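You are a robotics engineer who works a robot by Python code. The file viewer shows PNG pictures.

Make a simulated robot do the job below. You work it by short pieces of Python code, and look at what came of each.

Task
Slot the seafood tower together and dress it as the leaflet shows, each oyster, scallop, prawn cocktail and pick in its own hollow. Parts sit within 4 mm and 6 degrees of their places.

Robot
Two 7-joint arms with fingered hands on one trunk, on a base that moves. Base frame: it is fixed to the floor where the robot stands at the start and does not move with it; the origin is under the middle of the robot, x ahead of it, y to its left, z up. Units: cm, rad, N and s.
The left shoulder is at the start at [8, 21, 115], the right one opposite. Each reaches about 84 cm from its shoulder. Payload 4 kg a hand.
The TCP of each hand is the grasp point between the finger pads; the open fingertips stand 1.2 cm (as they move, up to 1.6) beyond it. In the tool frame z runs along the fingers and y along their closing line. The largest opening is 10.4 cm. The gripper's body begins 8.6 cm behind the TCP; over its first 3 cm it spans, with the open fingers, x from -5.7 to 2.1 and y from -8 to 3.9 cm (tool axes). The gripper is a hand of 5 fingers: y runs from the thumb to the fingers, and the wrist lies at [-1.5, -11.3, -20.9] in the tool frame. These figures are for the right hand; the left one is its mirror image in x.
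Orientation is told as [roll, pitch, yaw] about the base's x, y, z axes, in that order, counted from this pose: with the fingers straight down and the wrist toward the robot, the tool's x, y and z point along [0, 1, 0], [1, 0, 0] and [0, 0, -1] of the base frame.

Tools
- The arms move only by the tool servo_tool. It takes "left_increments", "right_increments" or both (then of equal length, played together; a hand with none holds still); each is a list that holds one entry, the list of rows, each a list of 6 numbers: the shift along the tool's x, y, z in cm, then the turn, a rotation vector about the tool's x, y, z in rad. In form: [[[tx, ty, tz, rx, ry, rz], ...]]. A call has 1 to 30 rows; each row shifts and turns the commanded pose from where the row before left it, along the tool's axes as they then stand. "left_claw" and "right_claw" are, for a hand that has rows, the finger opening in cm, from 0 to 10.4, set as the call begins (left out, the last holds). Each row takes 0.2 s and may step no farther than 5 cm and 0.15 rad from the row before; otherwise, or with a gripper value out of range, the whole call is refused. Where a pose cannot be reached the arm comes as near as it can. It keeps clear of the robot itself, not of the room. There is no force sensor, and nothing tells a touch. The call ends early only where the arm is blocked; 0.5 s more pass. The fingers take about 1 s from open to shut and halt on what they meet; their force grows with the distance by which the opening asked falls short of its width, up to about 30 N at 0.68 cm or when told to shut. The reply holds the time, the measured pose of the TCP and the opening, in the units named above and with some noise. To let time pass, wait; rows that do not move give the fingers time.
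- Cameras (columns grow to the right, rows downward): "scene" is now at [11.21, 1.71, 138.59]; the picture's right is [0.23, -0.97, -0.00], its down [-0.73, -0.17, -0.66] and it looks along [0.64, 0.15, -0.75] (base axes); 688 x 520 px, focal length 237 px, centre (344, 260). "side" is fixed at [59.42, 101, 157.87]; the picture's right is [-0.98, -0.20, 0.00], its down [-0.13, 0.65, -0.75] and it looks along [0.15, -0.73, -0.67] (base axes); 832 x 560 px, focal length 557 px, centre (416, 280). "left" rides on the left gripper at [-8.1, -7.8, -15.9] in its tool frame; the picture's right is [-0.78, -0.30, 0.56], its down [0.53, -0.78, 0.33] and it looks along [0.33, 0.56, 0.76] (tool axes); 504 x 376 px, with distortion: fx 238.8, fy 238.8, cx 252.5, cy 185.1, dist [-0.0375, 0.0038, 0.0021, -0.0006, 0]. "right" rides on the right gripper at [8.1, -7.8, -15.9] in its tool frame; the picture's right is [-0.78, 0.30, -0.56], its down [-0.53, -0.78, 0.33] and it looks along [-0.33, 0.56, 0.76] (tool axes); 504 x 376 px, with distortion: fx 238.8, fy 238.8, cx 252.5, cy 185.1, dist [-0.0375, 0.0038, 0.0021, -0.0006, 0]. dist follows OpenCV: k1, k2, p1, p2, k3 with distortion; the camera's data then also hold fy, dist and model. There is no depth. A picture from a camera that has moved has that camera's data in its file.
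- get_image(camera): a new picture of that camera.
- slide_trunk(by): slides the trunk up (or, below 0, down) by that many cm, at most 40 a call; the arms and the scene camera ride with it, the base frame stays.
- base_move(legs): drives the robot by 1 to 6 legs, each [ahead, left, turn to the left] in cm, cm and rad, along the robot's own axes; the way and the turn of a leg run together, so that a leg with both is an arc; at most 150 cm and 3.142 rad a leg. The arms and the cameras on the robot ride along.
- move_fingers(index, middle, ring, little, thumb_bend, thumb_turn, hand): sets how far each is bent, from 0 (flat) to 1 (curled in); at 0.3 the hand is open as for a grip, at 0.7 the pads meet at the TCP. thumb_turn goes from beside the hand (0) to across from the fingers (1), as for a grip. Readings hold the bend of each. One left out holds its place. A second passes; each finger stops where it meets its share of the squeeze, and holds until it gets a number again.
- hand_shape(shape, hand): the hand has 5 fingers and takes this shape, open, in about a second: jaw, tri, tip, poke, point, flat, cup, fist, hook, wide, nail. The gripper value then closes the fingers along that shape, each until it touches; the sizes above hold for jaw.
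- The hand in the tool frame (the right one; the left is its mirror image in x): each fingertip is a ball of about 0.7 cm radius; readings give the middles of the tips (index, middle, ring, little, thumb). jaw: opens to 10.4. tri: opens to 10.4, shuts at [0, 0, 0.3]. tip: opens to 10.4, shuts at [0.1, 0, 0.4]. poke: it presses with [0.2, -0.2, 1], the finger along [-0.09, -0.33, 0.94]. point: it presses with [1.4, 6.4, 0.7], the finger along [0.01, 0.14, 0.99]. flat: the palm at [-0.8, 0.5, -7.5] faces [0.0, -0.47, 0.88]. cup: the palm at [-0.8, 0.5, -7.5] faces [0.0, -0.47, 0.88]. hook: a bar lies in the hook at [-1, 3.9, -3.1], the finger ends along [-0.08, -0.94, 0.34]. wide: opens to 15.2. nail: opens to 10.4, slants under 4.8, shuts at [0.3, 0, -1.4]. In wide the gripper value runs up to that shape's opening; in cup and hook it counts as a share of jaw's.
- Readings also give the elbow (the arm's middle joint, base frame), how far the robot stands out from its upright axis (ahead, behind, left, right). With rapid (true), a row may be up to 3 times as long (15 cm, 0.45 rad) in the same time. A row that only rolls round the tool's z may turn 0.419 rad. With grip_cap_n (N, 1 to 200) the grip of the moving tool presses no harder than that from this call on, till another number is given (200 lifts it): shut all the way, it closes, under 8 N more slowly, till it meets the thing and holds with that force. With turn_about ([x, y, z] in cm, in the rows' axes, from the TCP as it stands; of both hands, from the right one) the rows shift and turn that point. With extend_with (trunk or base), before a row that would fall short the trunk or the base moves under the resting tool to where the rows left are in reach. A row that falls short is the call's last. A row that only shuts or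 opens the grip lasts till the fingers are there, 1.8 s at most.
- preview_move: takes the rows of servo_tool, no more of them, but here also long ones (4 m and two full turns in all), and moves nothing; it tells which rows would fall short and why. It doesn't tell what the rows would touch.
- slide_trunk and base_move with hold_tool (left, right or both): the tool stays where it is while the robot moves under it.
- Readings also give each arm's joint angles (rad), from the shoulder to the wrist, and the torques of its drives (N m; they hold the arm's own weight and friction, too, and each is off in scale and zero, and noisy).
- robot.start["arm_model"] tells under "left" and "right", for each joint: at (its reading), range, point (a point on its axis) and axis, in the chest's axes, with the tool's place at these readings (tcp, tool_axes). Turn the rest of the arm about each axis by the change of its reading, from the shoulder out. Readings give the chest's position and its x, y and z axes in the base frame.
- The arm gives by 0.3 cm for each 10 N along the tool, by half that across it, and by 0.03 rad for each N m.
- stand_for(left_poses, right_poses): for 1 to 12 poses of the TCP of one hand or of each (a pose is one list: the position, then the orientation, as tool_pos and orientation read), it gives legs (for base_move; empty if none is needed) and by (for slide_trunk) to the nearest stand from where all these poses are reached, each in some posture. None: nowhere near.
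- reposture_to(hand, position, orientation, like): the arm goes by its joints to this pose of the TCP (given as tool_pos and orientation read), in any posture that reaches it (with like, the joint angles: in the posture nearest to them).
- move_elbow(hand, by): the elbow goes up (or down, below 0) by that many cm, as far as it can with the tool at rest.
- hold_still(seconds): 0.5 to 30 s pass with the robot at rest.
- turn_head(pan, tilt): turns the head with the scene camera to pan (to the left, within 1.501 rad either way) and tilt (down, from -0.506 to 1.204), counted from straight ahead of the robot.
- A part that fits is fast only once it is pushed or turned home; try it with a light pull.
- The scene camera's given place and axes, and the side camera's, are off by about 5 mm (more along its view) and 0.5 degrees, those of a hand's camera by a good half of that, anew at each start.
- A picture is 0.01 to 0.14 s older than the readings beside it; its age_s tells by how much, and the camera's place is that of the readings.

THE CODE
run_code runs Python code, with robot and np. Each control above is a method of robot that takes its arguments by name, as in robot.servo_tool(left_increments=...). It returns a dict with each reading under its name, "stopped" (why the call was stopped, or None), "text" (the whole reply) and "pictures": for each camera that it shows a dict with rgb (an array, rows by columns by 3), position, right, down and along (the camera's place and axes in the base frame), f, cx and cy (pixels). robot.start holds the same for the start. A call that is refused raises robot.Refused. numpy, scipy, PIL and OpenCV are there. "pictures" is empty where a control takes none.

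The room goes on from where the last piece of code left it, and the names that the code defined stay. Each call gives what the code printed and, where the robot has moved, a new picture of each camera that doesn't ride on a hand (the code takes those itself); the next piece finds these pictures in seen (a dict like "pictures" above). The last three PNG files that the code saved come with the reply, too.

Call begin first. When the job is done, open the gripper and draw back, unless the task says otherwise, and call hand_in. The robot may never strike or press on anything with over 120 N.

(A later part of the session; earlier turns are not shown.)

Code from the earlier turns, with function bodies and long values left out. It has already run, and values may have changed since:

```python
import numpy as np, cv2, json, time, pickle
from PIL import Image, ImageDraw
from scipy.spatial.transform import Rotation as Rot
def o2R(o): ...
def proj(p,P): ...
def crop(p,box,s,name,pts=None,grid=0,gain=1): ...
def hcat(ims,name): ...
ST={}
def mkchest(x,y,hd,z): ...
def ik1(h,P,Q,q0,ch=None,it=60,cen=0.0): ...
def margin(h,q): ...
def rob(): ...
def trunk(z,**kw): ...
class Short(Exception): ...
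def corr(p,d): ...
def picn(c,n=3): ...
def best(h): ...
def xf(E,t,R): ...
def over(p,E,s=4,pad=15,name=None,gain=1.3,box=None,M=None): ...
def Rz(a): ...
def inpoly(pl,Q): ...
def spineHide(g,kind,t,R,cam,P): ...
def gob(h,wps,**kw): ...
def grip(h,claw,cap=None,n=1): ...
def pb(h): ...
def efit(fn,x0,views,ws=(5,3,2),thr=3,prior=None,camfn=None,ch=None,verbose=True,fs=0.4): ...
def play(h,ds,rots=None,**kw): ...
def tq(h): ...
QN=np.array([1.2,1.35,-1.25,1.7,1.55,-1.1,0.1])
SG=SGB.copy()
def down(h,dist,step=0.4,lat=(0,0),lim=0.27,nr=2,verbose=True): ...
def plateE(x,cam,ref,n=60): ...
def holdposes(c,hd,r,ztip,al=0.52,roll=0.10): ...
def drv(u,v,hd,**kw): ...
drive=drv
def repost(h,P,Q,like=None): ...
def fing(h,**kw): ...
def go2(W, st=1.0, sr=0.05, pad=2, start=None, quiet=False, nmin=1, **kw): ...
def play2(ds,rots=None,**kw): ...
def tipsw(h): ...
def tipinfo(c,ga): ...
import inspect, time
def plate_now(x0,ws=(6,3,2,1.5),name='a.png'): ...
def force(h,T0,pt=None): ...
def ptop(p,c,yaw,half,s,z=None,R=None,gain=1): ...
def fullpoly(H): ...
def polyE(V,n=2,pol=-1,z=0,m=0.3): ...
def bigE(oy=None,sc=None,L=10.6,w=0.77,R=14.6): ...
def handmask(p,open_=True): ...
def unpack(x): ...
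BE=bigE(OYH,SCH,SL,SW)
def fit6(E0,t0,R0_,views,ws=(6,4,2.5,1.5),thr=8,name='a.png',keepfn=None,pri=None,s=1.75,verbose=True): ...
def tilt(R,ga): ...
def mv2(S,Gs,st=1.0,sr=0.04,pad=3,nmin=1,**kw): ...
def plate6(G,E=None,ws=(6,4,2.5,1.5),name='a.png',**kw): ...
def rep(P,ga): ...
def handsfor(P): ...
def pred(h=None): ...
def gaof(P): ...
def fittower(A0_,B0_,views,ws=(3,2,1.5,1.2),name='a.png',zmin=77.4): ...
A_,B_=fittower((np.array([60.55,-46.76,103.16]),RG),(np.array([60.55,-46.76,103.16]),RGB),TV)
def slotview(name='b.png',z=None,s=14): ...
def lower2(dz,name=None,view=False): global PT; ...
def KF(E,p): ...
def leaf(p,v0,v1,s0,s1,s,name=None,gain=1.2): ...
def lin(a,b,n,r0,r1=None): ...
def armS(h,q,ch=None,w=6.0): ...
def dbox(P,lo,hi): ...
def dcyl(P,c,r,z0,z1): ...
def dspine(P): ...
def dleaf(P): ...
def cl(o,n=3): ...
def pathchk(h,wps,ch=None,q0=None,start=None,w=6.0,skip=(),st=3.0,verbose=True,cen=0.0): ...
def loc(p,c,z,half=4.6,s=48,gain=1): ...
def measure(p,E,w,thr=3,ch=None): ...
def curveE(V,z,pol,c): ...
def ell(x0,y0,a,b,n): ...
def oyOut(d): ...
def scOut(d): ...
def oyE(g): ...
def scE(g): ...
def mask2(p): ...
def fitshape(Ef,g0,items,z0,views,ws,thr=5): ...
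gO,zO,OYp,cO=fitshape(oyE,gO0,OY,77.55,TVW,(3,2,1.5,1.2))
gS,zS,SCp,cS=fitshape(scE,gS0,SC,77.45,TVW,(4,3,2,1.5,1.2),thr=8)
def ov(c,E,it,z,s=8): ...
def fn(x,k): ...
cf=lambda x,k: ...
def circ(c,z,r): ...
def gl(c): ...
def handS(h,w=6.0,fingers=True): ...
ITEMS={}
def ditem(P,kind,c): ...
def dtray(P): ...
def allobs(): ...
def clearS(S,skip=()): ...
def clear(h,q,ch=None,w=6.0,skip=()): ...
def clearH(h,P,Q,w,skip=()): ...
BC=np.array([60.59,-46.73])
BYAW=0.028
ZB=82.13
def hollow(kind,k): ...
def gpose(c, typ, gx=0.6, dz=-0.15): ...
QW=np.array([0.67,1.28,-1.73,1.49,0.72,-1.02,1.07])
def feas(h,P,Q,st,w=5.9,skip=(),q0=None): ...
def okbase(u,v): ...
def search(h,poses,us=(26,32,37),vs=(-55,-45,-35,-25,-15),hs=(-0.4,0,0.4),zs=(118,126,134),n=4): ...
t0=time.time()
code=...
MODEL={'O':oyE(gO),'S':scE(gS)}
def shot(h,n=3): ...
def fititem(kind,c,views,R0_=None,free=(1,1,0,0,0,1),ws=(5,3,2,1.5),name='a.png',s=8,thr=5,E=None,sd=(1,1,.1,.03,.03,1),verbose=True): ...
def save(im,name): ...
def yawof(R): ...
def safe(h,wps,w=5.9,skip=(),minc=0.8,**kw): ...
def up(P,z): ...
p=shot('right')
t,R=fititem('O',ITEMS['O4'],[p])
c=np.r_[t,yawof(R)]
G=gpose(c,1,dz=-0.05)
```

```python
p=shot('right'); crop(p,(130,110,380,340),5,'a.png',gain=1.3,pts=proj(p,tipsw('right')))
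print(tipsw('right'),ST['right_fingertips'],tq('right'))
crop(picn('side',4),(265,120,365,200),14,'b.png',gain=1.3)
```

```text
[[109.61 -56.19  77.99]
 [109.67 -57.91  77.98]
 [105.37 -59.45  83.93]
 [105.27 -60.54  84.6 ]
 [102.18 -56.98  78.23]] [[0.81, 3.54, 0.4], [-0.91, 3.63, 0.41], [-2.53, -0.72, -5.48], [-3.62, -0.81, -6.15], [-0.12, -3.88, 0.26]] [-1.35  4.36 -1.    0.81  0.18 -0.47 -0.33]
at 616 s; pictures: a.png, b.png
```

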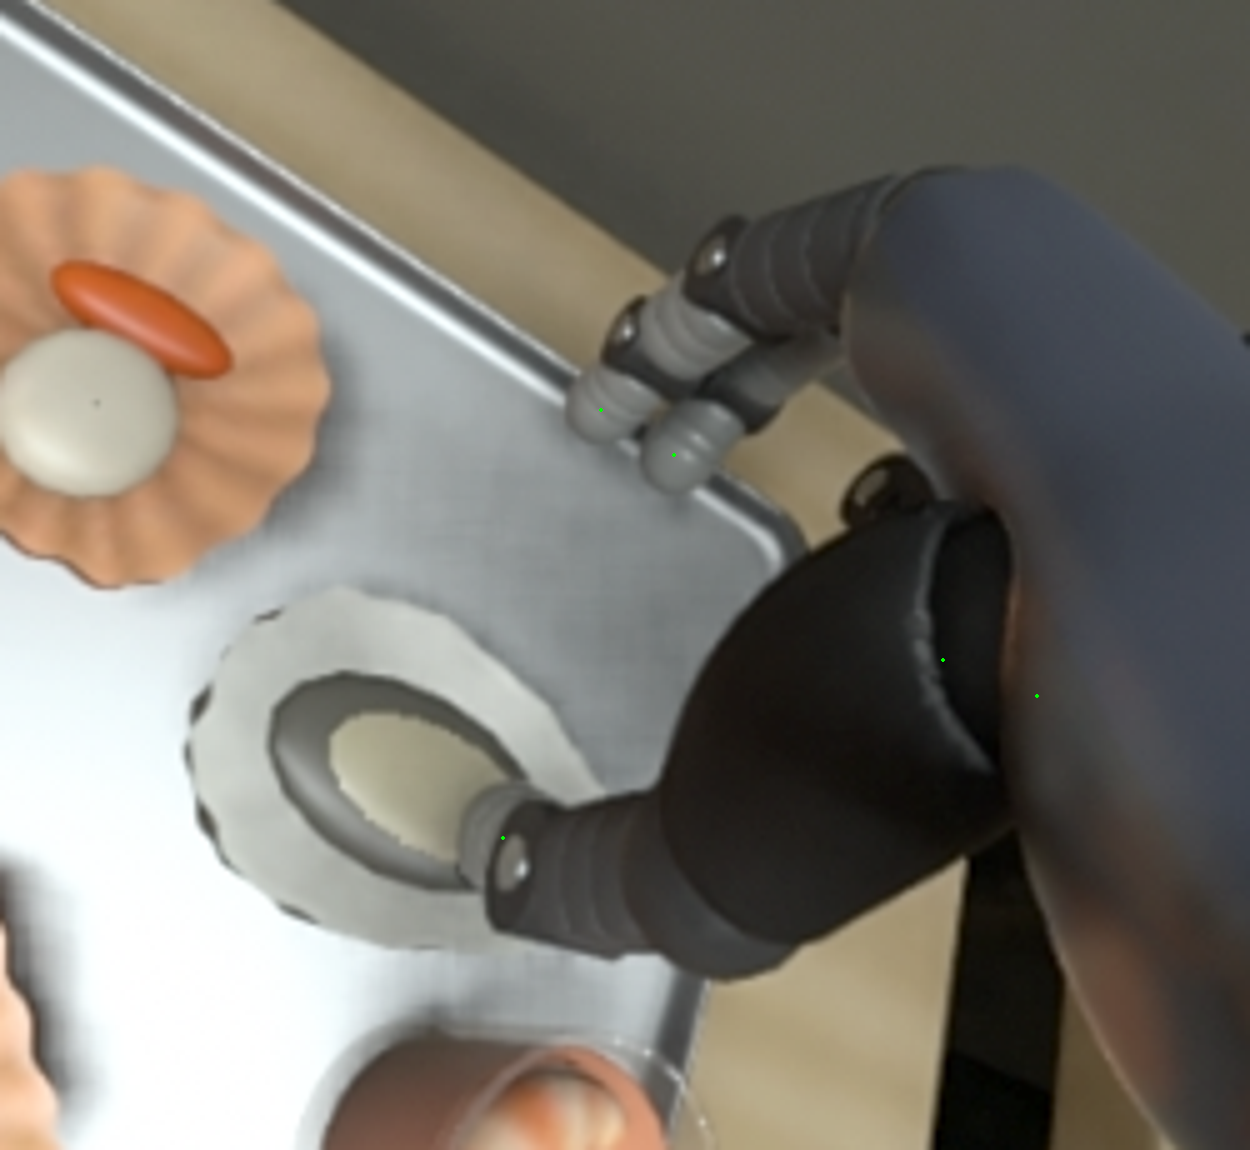

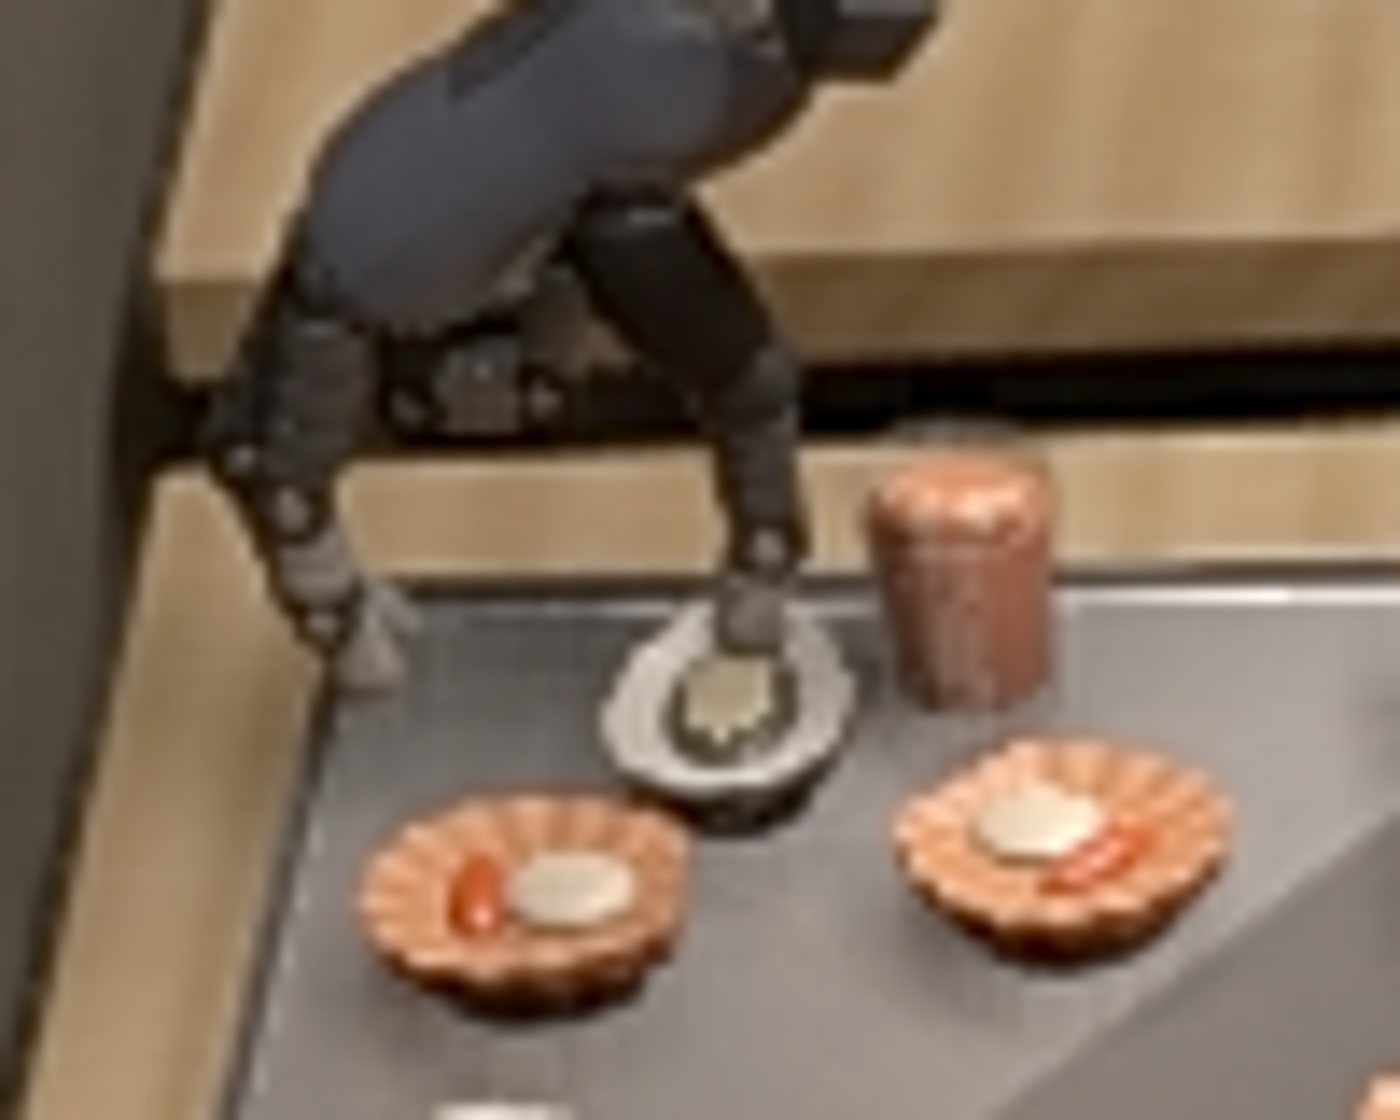

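```python
play('right',[[0,0,0.3]]*5+[[0,0,0.6]]*6+[[0,0,0]]*2); pb('right')
p=shot('right'); t,R=fititem('O',[102.8,-55.6,zO,1.55],[p],ws=(12,8,5,3,2,1.5)); crop(p,None,2,'b.png'); print(tq('right'),rob())
```

```text
right best [105.8  -57.01  82.48] [-0.0017, 0.0014, -0.0209]
fit n [66] mad [0.13]
O at [102.52 -55.94  77.5 ] yaw 1.534 pitch -0.000 roll 0.000 moved [-0.28 -0.34 -0.  ]
[-1.02 14.3   3.8   2.24 -0.45  0.69 -0.29] [ 36.9  -36.96   0.2  123.87]
at 618 s; pictures: scene, side, a.png, b.png
```

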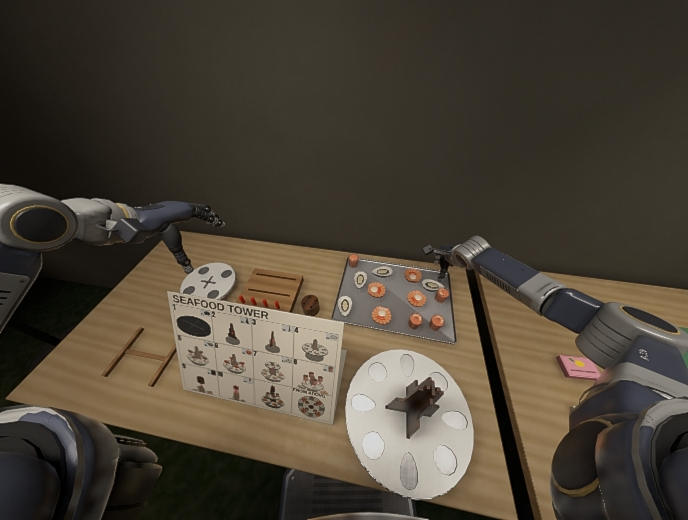

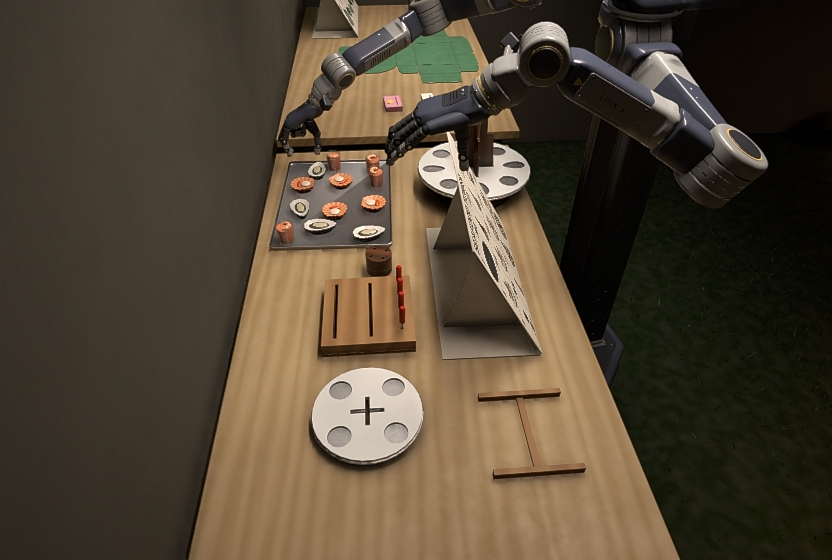

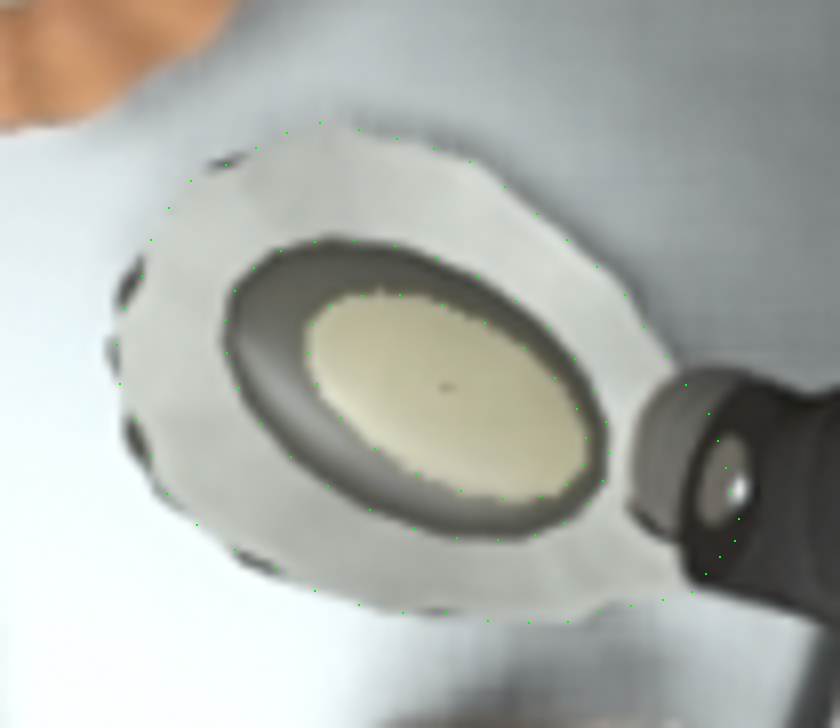

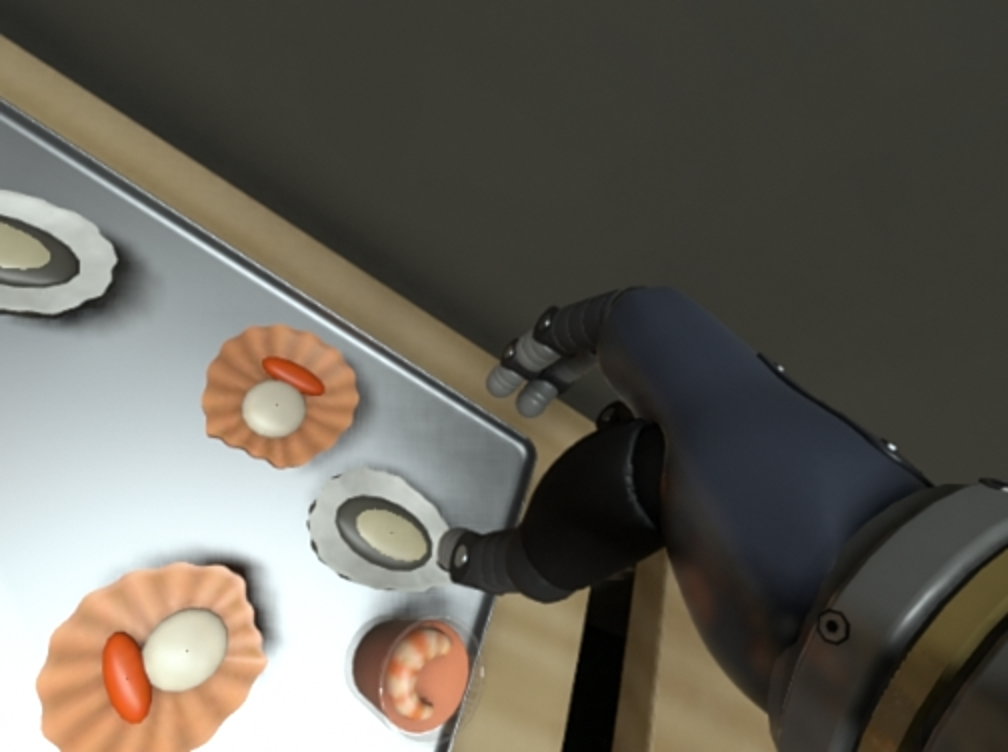

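```python
ITEMS['O4']=np.r_[t,yawof(R)]; c=ITEMS['O4']
G=gpose(c,1,gx=0.8,dz=-0.15); print(cl(clearH('right',*G,6.1,('O4',)),4))
gob('right',[(up(G[0],82),G[1])],st=1.0,pad=2,claw=6.2)
gob('right',[(up(G[0],79.2),G[1])],st=0.5,pad=2)
p=shot('right'); t,R=fititem('O',c,[p]); tt,TR=p['tool']; print('item in tool',(t-tt)@TR, ST['right_fingertips'])
```

```text
C2 0.7 tray 1.0 table 1.4 S3 1.5
right pos [102.68 -55.08  81.98] ori [-0.001, -0.008, -0.04] open 6.44 err [ 0.12  0.05 -0.02] 0.009 q [ 0.87  1.12 -1.74  1.19  0.65 -0.79  0.96] elb [ 68.97 -74.48 111.29] t 620
right pos [102.48 -55.19  79.11] ori [-0.004, 0.004, -0.031] open 6.44 err [-0.07 -0.06 -0.09] 0.008 q [ 0.85  1.08 -1.77  1.12  0.63 -0.73  0.95] elb [ 68.36 -73.83 110.08] t 621
fit n [77] mad [0.09]
O at [102.59 -55.91  77.5 ] yaw 1.541 pitch 0.000 roll -0.000 moved [0.06 0.03 0.  ]
item in tool [-0.72  0.11  1.69] [[0.82, 3.82, 0.5], [-0.86, 3.82, 0.4], [-2.53, -0.72, -5.48], [-3.62, -0.81, -6.15], [-0.09, -3.79, 0.41]]
at 621 s; pictures: scene, side, a.png
```

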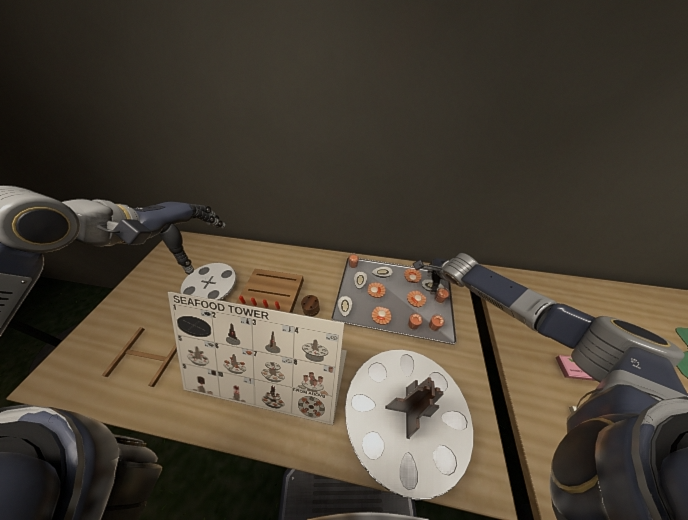

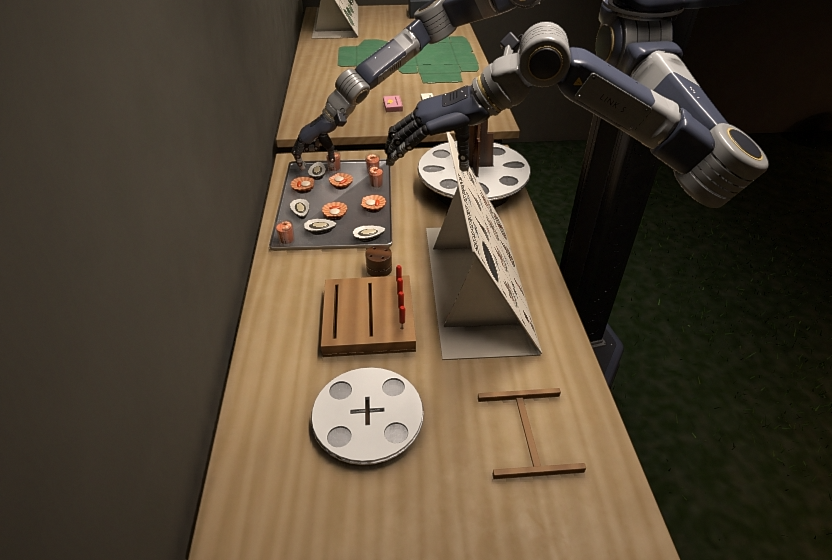

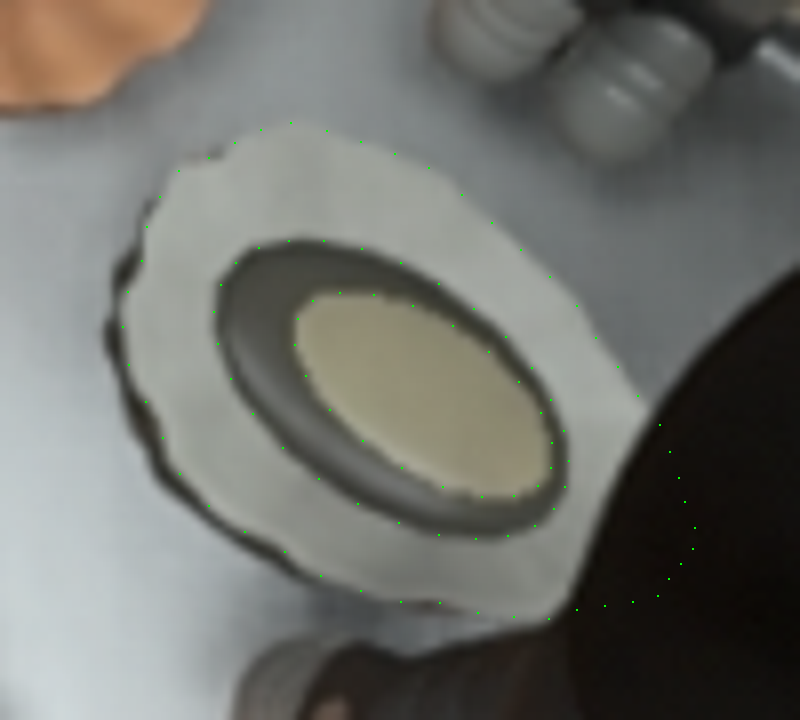

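```python
c=np.r_[t,yawof(R)]
ok=down('right',1.85,step=0.62,lat=(0.08,0))
p=shot('right'); t,R=fititem('O',c,[p],name=None); tt,TR=p['tool']; print('item in tool',(t-tt)@TR)
if ok and abs(((t-tt)@TR)[1])<0.35:
    grip('right',0,7,2)
    p=shot('right'); t,R=fititem('O',np.r_[t,yawof(R)],[p],free=(1,1,1,1,1,1),sd=(1,1,.3,.1,.1,1)); tt,TR=p['tool']; print('item in tool',(t-tt)@TR)
```

```text
down to 77.31 [-0.07 -0.   -0.03] [-0.32 -0.35 -0.19 -0.16 -0.06  0.06  0.03]
fit n [56] mad [0.16]
O at [102.57 -55.97  77.5 ] yaw 1.543 pitch 0.000 roll -0.000 moved [-0.02 -0.06  0.  ]
item in tool [-0.75  0.1  -0.19]
right open 4.02 tips [[0.9, 2.54, 0.35], [-0.92, 2.52, 0.42], [-2.53, -0.69, -5.79], [-3.57, -0.84, -6.4], [0.14, -2.96, 0.25]] bend [0.56, 0.56, 0.97, 0.98, 0.54, 1.0]
fit n [42] mad [0.13]
O at [102.2  -55.94  77.46] yaw 1.497 pitch 0.002 roll -0.013 moved [-0.37  0.03 -0.04]
item in tool [-0.73 -0.27 -0.17]
at 626 s; pictures: scene, side, a.png
```

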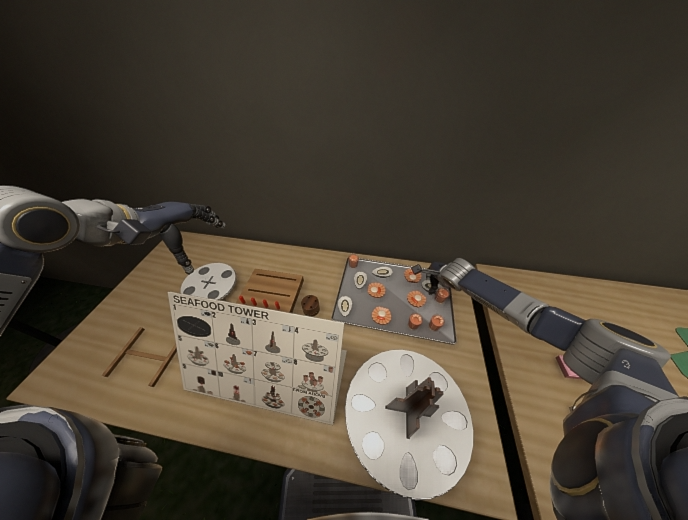

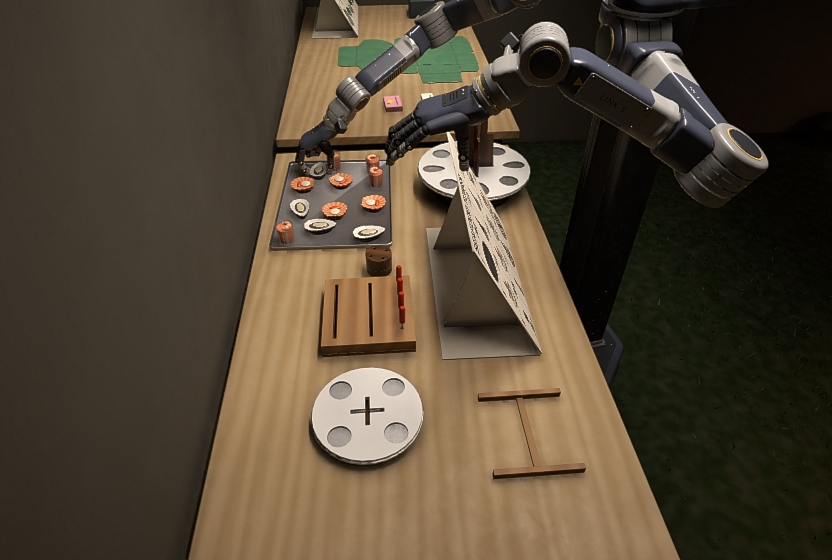

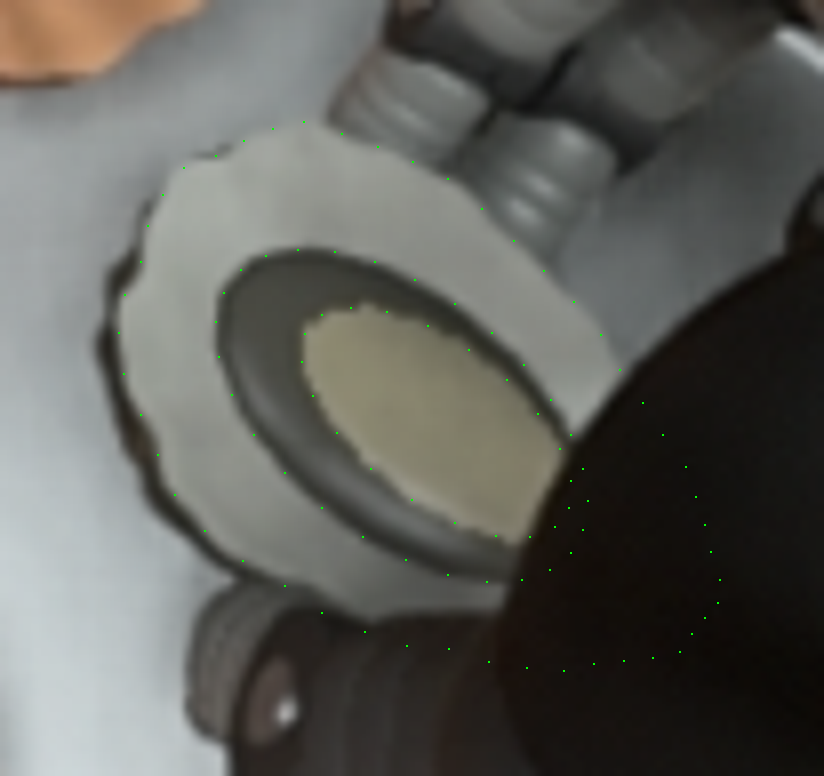

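```python
def inhand(h,kind,rel,name='a.png',ws=(5,3,2,1.5),**kw):
    p=shot(h); tt,TR=p['tool']; t0=tt+TR@rel[0]; R0_=TR@rel[1]
    t,R=fititem(kind,t0,[p],R0_=R0_,free=(1,1,1,1,1,1),sd=(1,1,.15,.08,.08,1),name=name,ws=ws,**kw)
    rel=((t-tt)@TR,TR.T@R); print('  in tool',rel[0],'open',ST[h+'_opening']); inhand.p=p; inhand.w=(t,R)
    return rel
rel=((t-tt)@TR,TR.T@R)
play('right',[[0,0,0.4]]*4+[[0,0,0.8]]*5+[[0,0,0]]*2)
rel=inhand('right','O',rel,name=None)
t_,R_=best('right'); safe('right',[(np.array([98,-52,95.]),R_),(np.array([85,-45,110.]),R_)],skip=('O4',),w=4.2,pad=2)
rel=inhand('right','O',rel)
```

```text
fit n [44] mad [0.1]
O at [102.18 -55.99  83.18] yaw 1.510 pitch -0.006 roll -0.009 moved [-0.07  0.03  0.05]
  in tool [-0.7  -0.34 -0.22] open 3.91
path err 0.00 margin 0.43 C2 4.0 S3 7.0 S4 7.2 wall 8.7 q [ 0.87  1.72 -1.37  2.04  1.16 -1.58  1.39]
right pos [ 85.13 -44.97 110.06] ori [-0.004, 0.002, -0.031] open 3.91 err [0.13 0.03 0.06] 0.001 q [ 0.84  1.6  -1.31  2.05  1.07 -1.68  1.35] elb [ 71.5  -75.42 124.86] t 632
fit n [46] mad [0.12]
O at [ 84.81 -45.63 110.32] yaw 1.509 pitch -0.010 roll -0.012 moved [ 0.01  0.01 -0.02]
  in tool [-0.7  -0.33 -0.2 ] open 3.91
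at 632 s; pictures: scene, side, a.png
```

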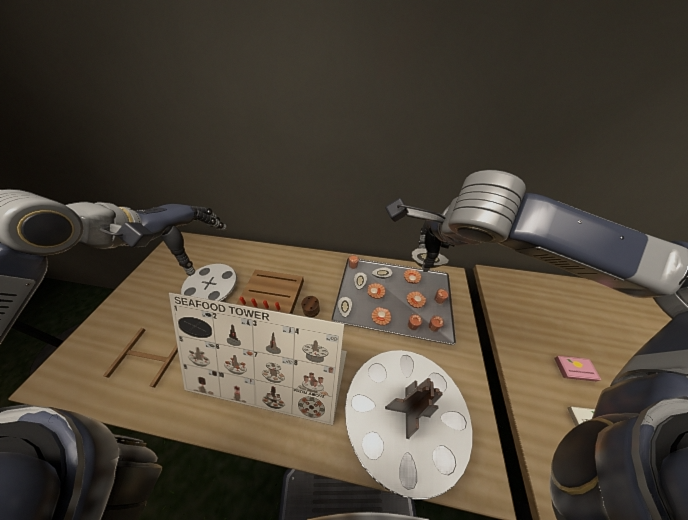

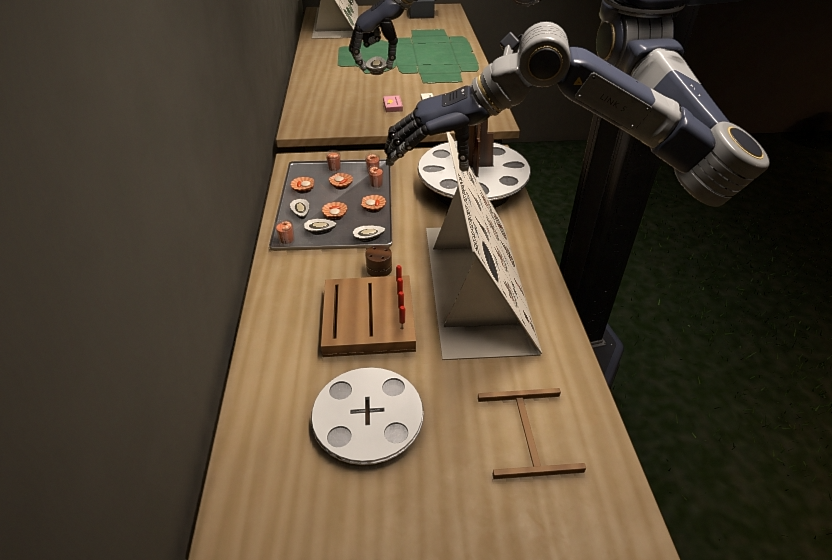

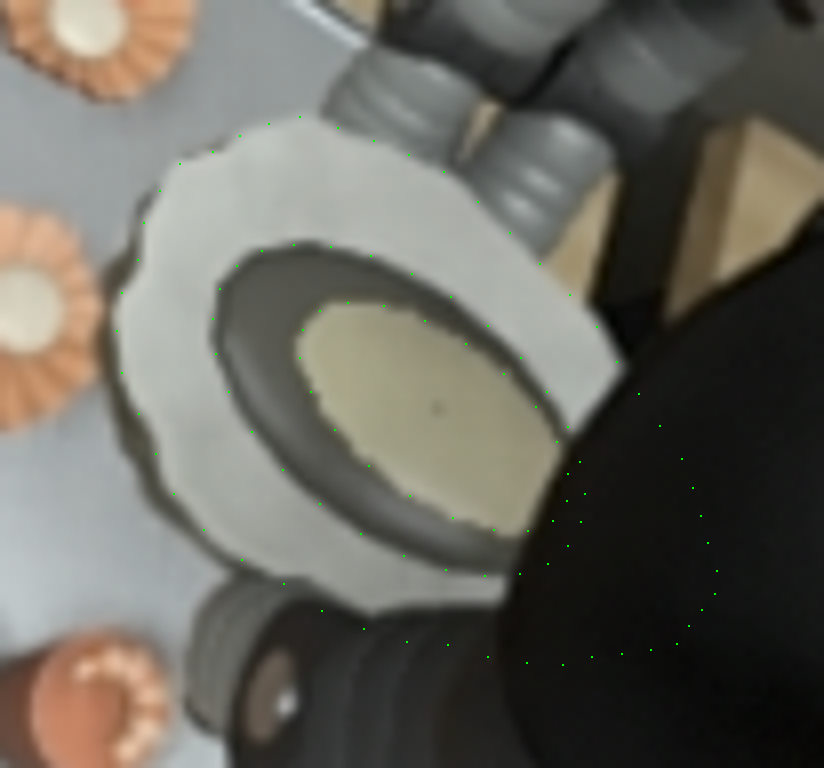

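```python
code='''
def toolfor(c,rel,dz=0):
    TR=Rz(c[3])@rel[1].T; return np.array([c[0],c[1],c[2]+dz])-TR@rel[0],TR
def hidden_by(P,cam,t,R,V,grow=1.15,depth=2.3):
    # points P hidden behind a shell with outline V at pose (t,R)
    c=R.T@(cam-t); p=(P-t)@R; o=np.zeros(len(P),bool)
    for z,k in((0,grow),(-depth/2,grow*0.9),(-depth,grow*0.78)):
        s=(z-c[2])/(p[:,2]-c[2]); Q=c+s[:,None]*(p-c); o|=(s<1.03)&inpoly(V*k,Q[:,:2])
    return o
OUTL={'O':oyOut(gO[10:]),'S':scOut(gS[10:])}
PLACED=[]
def seeplate(p,held=None,name='b.png',ws=(4,2.5,1.5)):
    def kf(E,p):
        c=p['position']; ok=~spineHide(SG,'B',*A_,c,E[:,:3])&~spineHide(SG,'B',*B_,c,E[:,:3])&(np.hypot(E[:,0]-BC[0],E[:,1]-BC[1])>6)
        for kind,t,R in PLACED+([held] if held else []): ok&=~hidden_by(E[:,:3],c,t,R,OUTL[kind])
        return ok
    t,R=fit6(BE,np.r_[BC,ZB],Rz(BYAW),[p],ws=ws,keepfn=kf,pri=np.array([0.5,0.5,8,300,300,60]),name=name,s=2.5,verbose=False)
    print('plate seen at',t-np.r_[BC,ZB],'yaw %.3f'%(yawof(R)-BYAW),'n',len(efit.r[0]),'mad %.2f'%np.median(np.abs(efit.r[0]))); return t,R
def miss(h,kind,k,rel,name='a.png'):
    rel=inhand(h,kind,rel,name=name); t,R=inhand.w; pt,pR=seeplate(inhand.p,(kind,t,R))
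    c=hollow(kind,k); T=pt+pR@Rz(-BYAW)@(c[:3]-np.r_[BC,ZB]); dy=(c[3]+yawof(pR)-BYAW-yawof(R)+np.pi)%(2*np.pi)-np.pi
    print('  to go',T-t,'dyaw %.3f'%dy); return rel,T-t,dy
'''
open('/workdir/g2.py','w').write(code); exec(code)
ITEMS.pop('O4')
trunk(131); drive(13,-30,0.0)
G=toolfor(hollow('O',1),rel)
safe('right',[(up(G[0],112),G[1]),(up(G[0],92),G[1])],w=4.2,pad=1)
safe('right',[(G[0]+[0,0,3],G[1])],w=4.2,st=1.0,pad=2)
rel,d,dy=miss('right','O',1,rel)
```

```text
robot [ 36.8  -36.78   0.2  131.1 ]
robot [ 13.06 -29.92  -0.   131.16]
path err 0.00 margin 0.42 spine 3.4 leaf 3.5 big 8.7 table 16.0 q [ 0.53  1.11 -1.87  1.69  0.42 -1.21  1.41]
right pos [ 60.59 -35.34  92.02] ori [-0.012, 0.014, 0.055] open 3.90 err [0.01 0.05 0.02] 0.004 q [ 0.5   1.16 -1.91  1.71  0.45 -1.2   1.48] elb [ 44.3  -65.98 119.77] t 638
path err 0.00 margin 0.65 spine 1.7 leaf 3.2 big 3.3 table 10.6 q [ 0.53  0.98 -1.91  1.57  0.3  -1.12  1.41]
right pos [ 60.6  -35.27  86.52] ori [-0.015, 0.014, 0.064] open 3.86 err [ 0.02  0.12 -0.09] 0.006 q [ 0.49  1.06 -1.99  1.58  0.34 -1.1   1.51] elb [ 43.07 -65.05 117.14] t 640
fit n [43] mad [0.12]
O at [ 60.36 -36.01  86.69] yaw 1.583 pitch -0.002 roll -0.004 moved [ 0.05  0.01 -0.08]
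  in tool [-0.68 -0.28 -0.13] open 3.86
plate seen at [-0.24  0.09  0.01] yaw -0.002 n 31 mad 0.16
  to go [-0.29 -0.   -2.86] dyaw 0.014
at 640 s; pictures: scene, side, a.png, b.png
```

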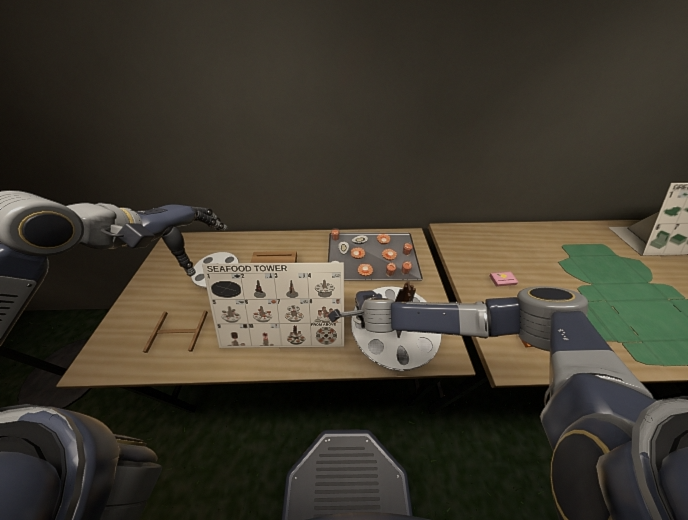

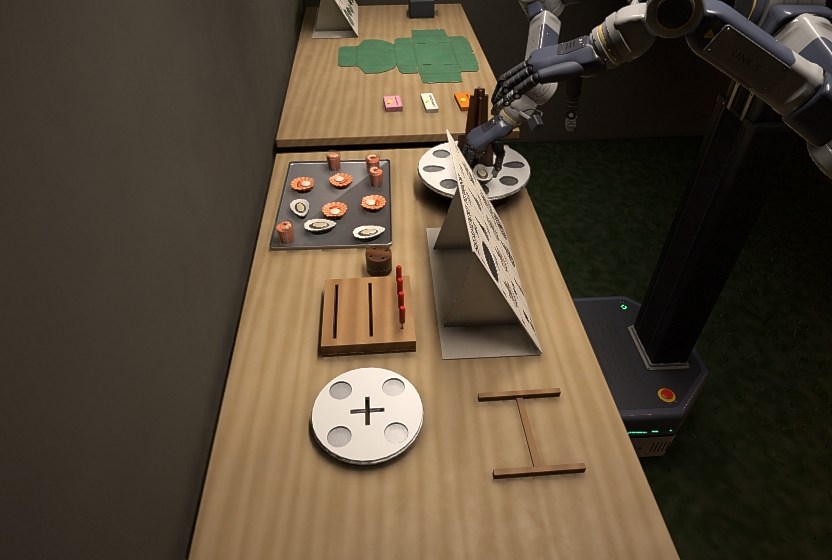

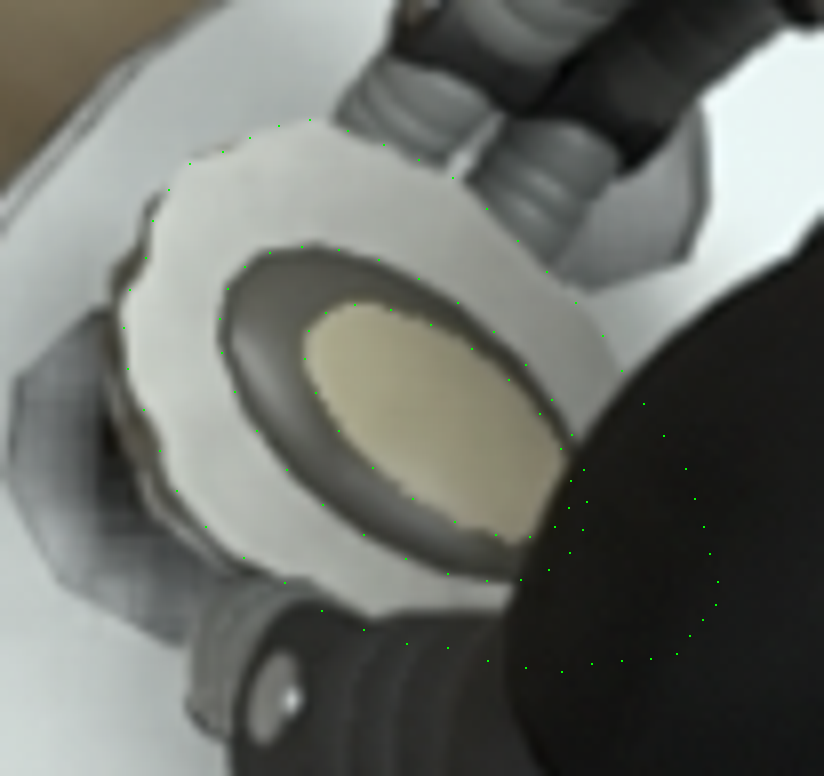

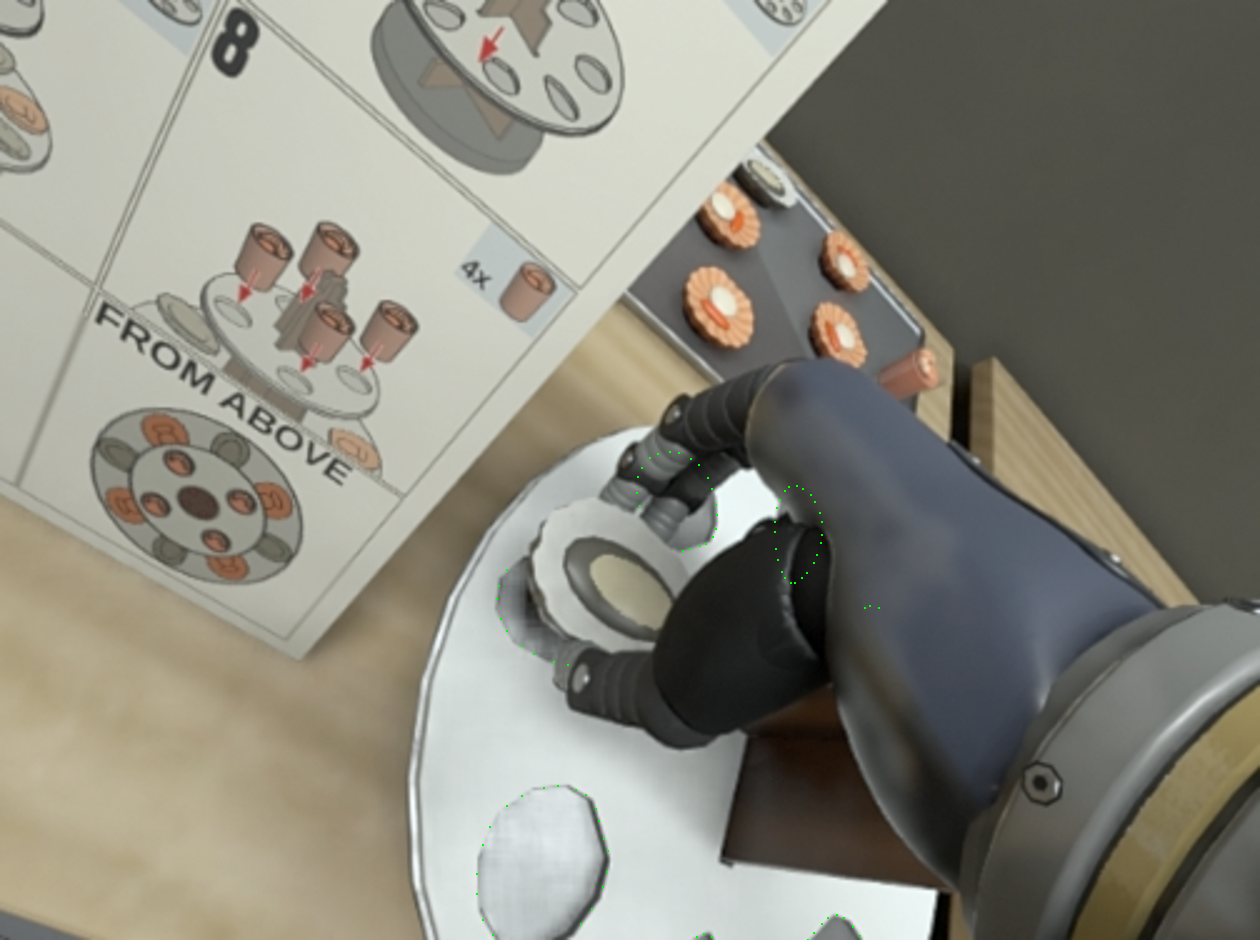

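```python
def mvit(h,d,dy,n=4,pad=2):
    play(h,[list(np.array(d)/n)]*n+[[0,0,0]]*pad,[[0,0,dy/n]]*n+[[0,0,0]]*pad)
mvit('right',d+[0,0,1.1],dy)
rel,d,dy=miss('right','O',1,rel); print(tq('right'))
```

```text
fit n [43] mad [0.12]
O at [ 60.   -36.24  84.96] yaw 1.602 pitch -0.001 roll 0.007 moved [ 0.02 -0.01  0.01]
  in tool [-0.7  -0.26 -0.14] open 3.91
plate seen at [-0.27 -0.02  0.04] yaw -0.005 n 22 mad 0.15
  to go [ 0.08  0.11 -1.1 ] dyaw -0.008
[-1.17 11.05  4.06  4.1  -0.73  0.07 -0.25]
at 642 s; pictures: scene, side, a.png, b.png
```

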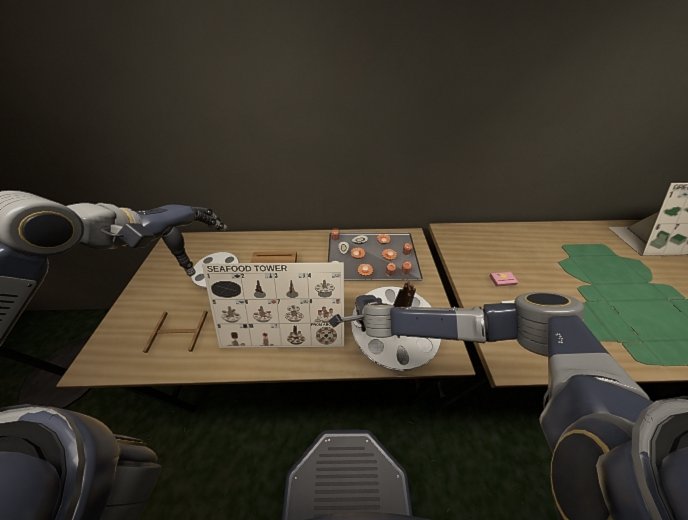

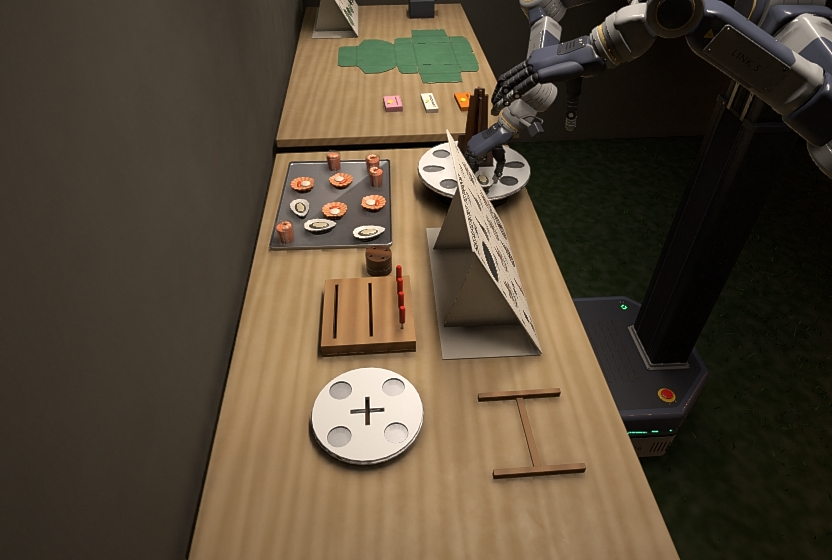

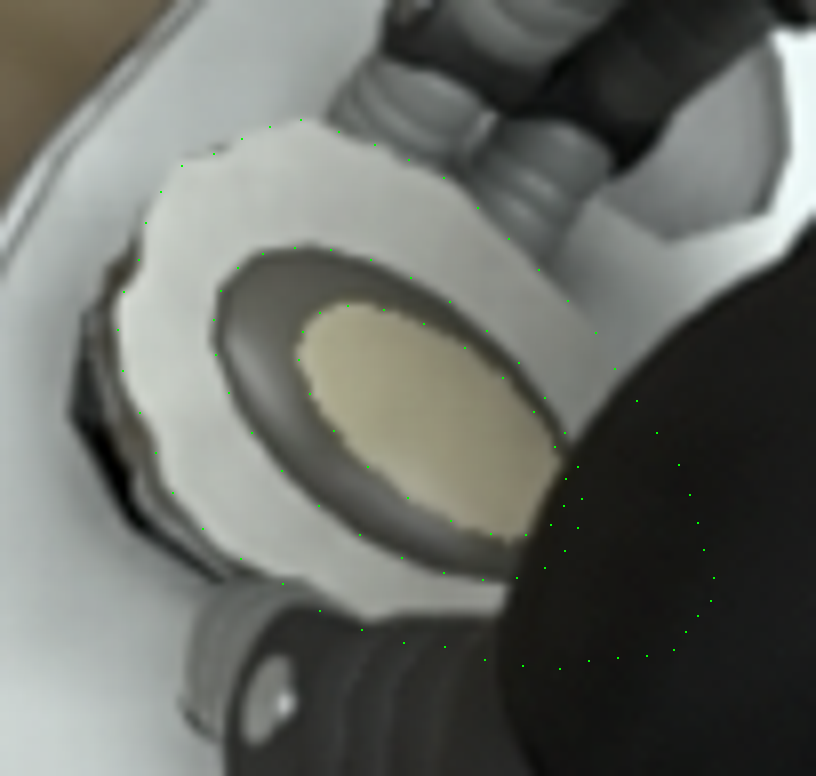

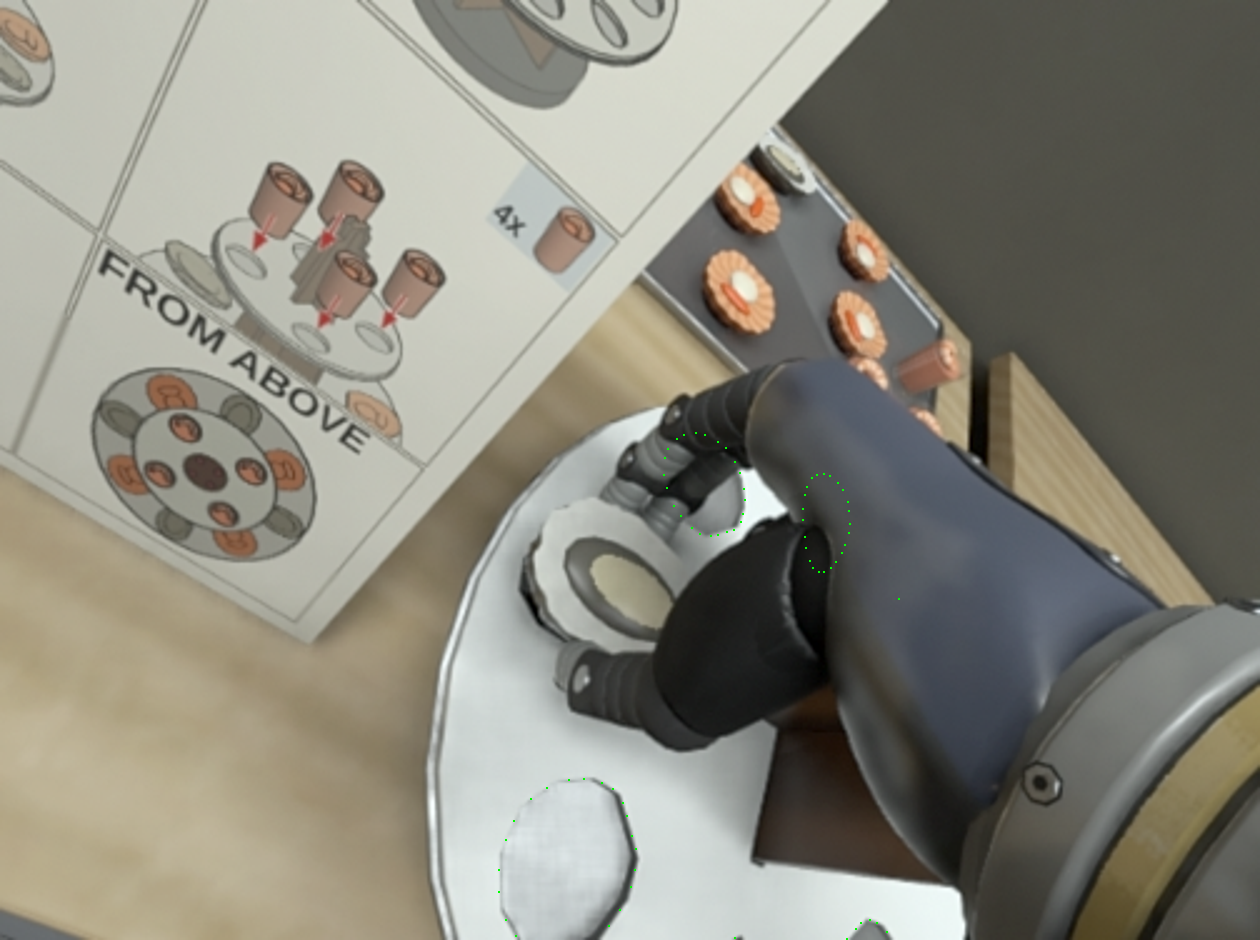

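```python
T_=tq('right')
mvit('right',[0.06,0.07,-0.7],0,n=3)
rel,d,dy=miss('right','O',1,rel); print(tq('right')-T_)
mvit('right',[0,0,-0.4],0,n=2)
rel,d,dy=miss('right','O',1,rel); print(tq('right')-T_)
```

```text
fit n [44] mad [0.11]
O at [ 60.16 -36.21  84.2 ] yaw 1.621 pitch -0.011 roll 0.004 moved [ 0.04 -0.09 -0.06]
  in tool [-0.79 -0.23 -0.08] open 3.82
plate seen at [-0.23  0.03 -0.  ] yaw -0.003 n 15 mad 0.17
  to go [-0.06  0.14 -0.37] dyaw -0.026
[ 0.83 -1.19 -0.01 -0.3  -0.12  0.15 -0.01]
fit n [45] mad [0.13]
O at [ 60.13 -36.13  83.87] yaw 1.611 pitch -0.012 roll 0.008 moved [0.01 0.03 0.01]
  in tool [-0.76 -0.22 -0.09] open 3.85
plate seen at [-0.26  0.05  0.01] yaw -0.004 n 16 mad 0.15
  to go [-0.06  0.07 -0.03] dyaw -0.016
[ 0.34 -0.07 -0.24 -0.06 -0.16  0.03 -0.01]
at 644 s; pictures: scene, side, a.png, b.png
```

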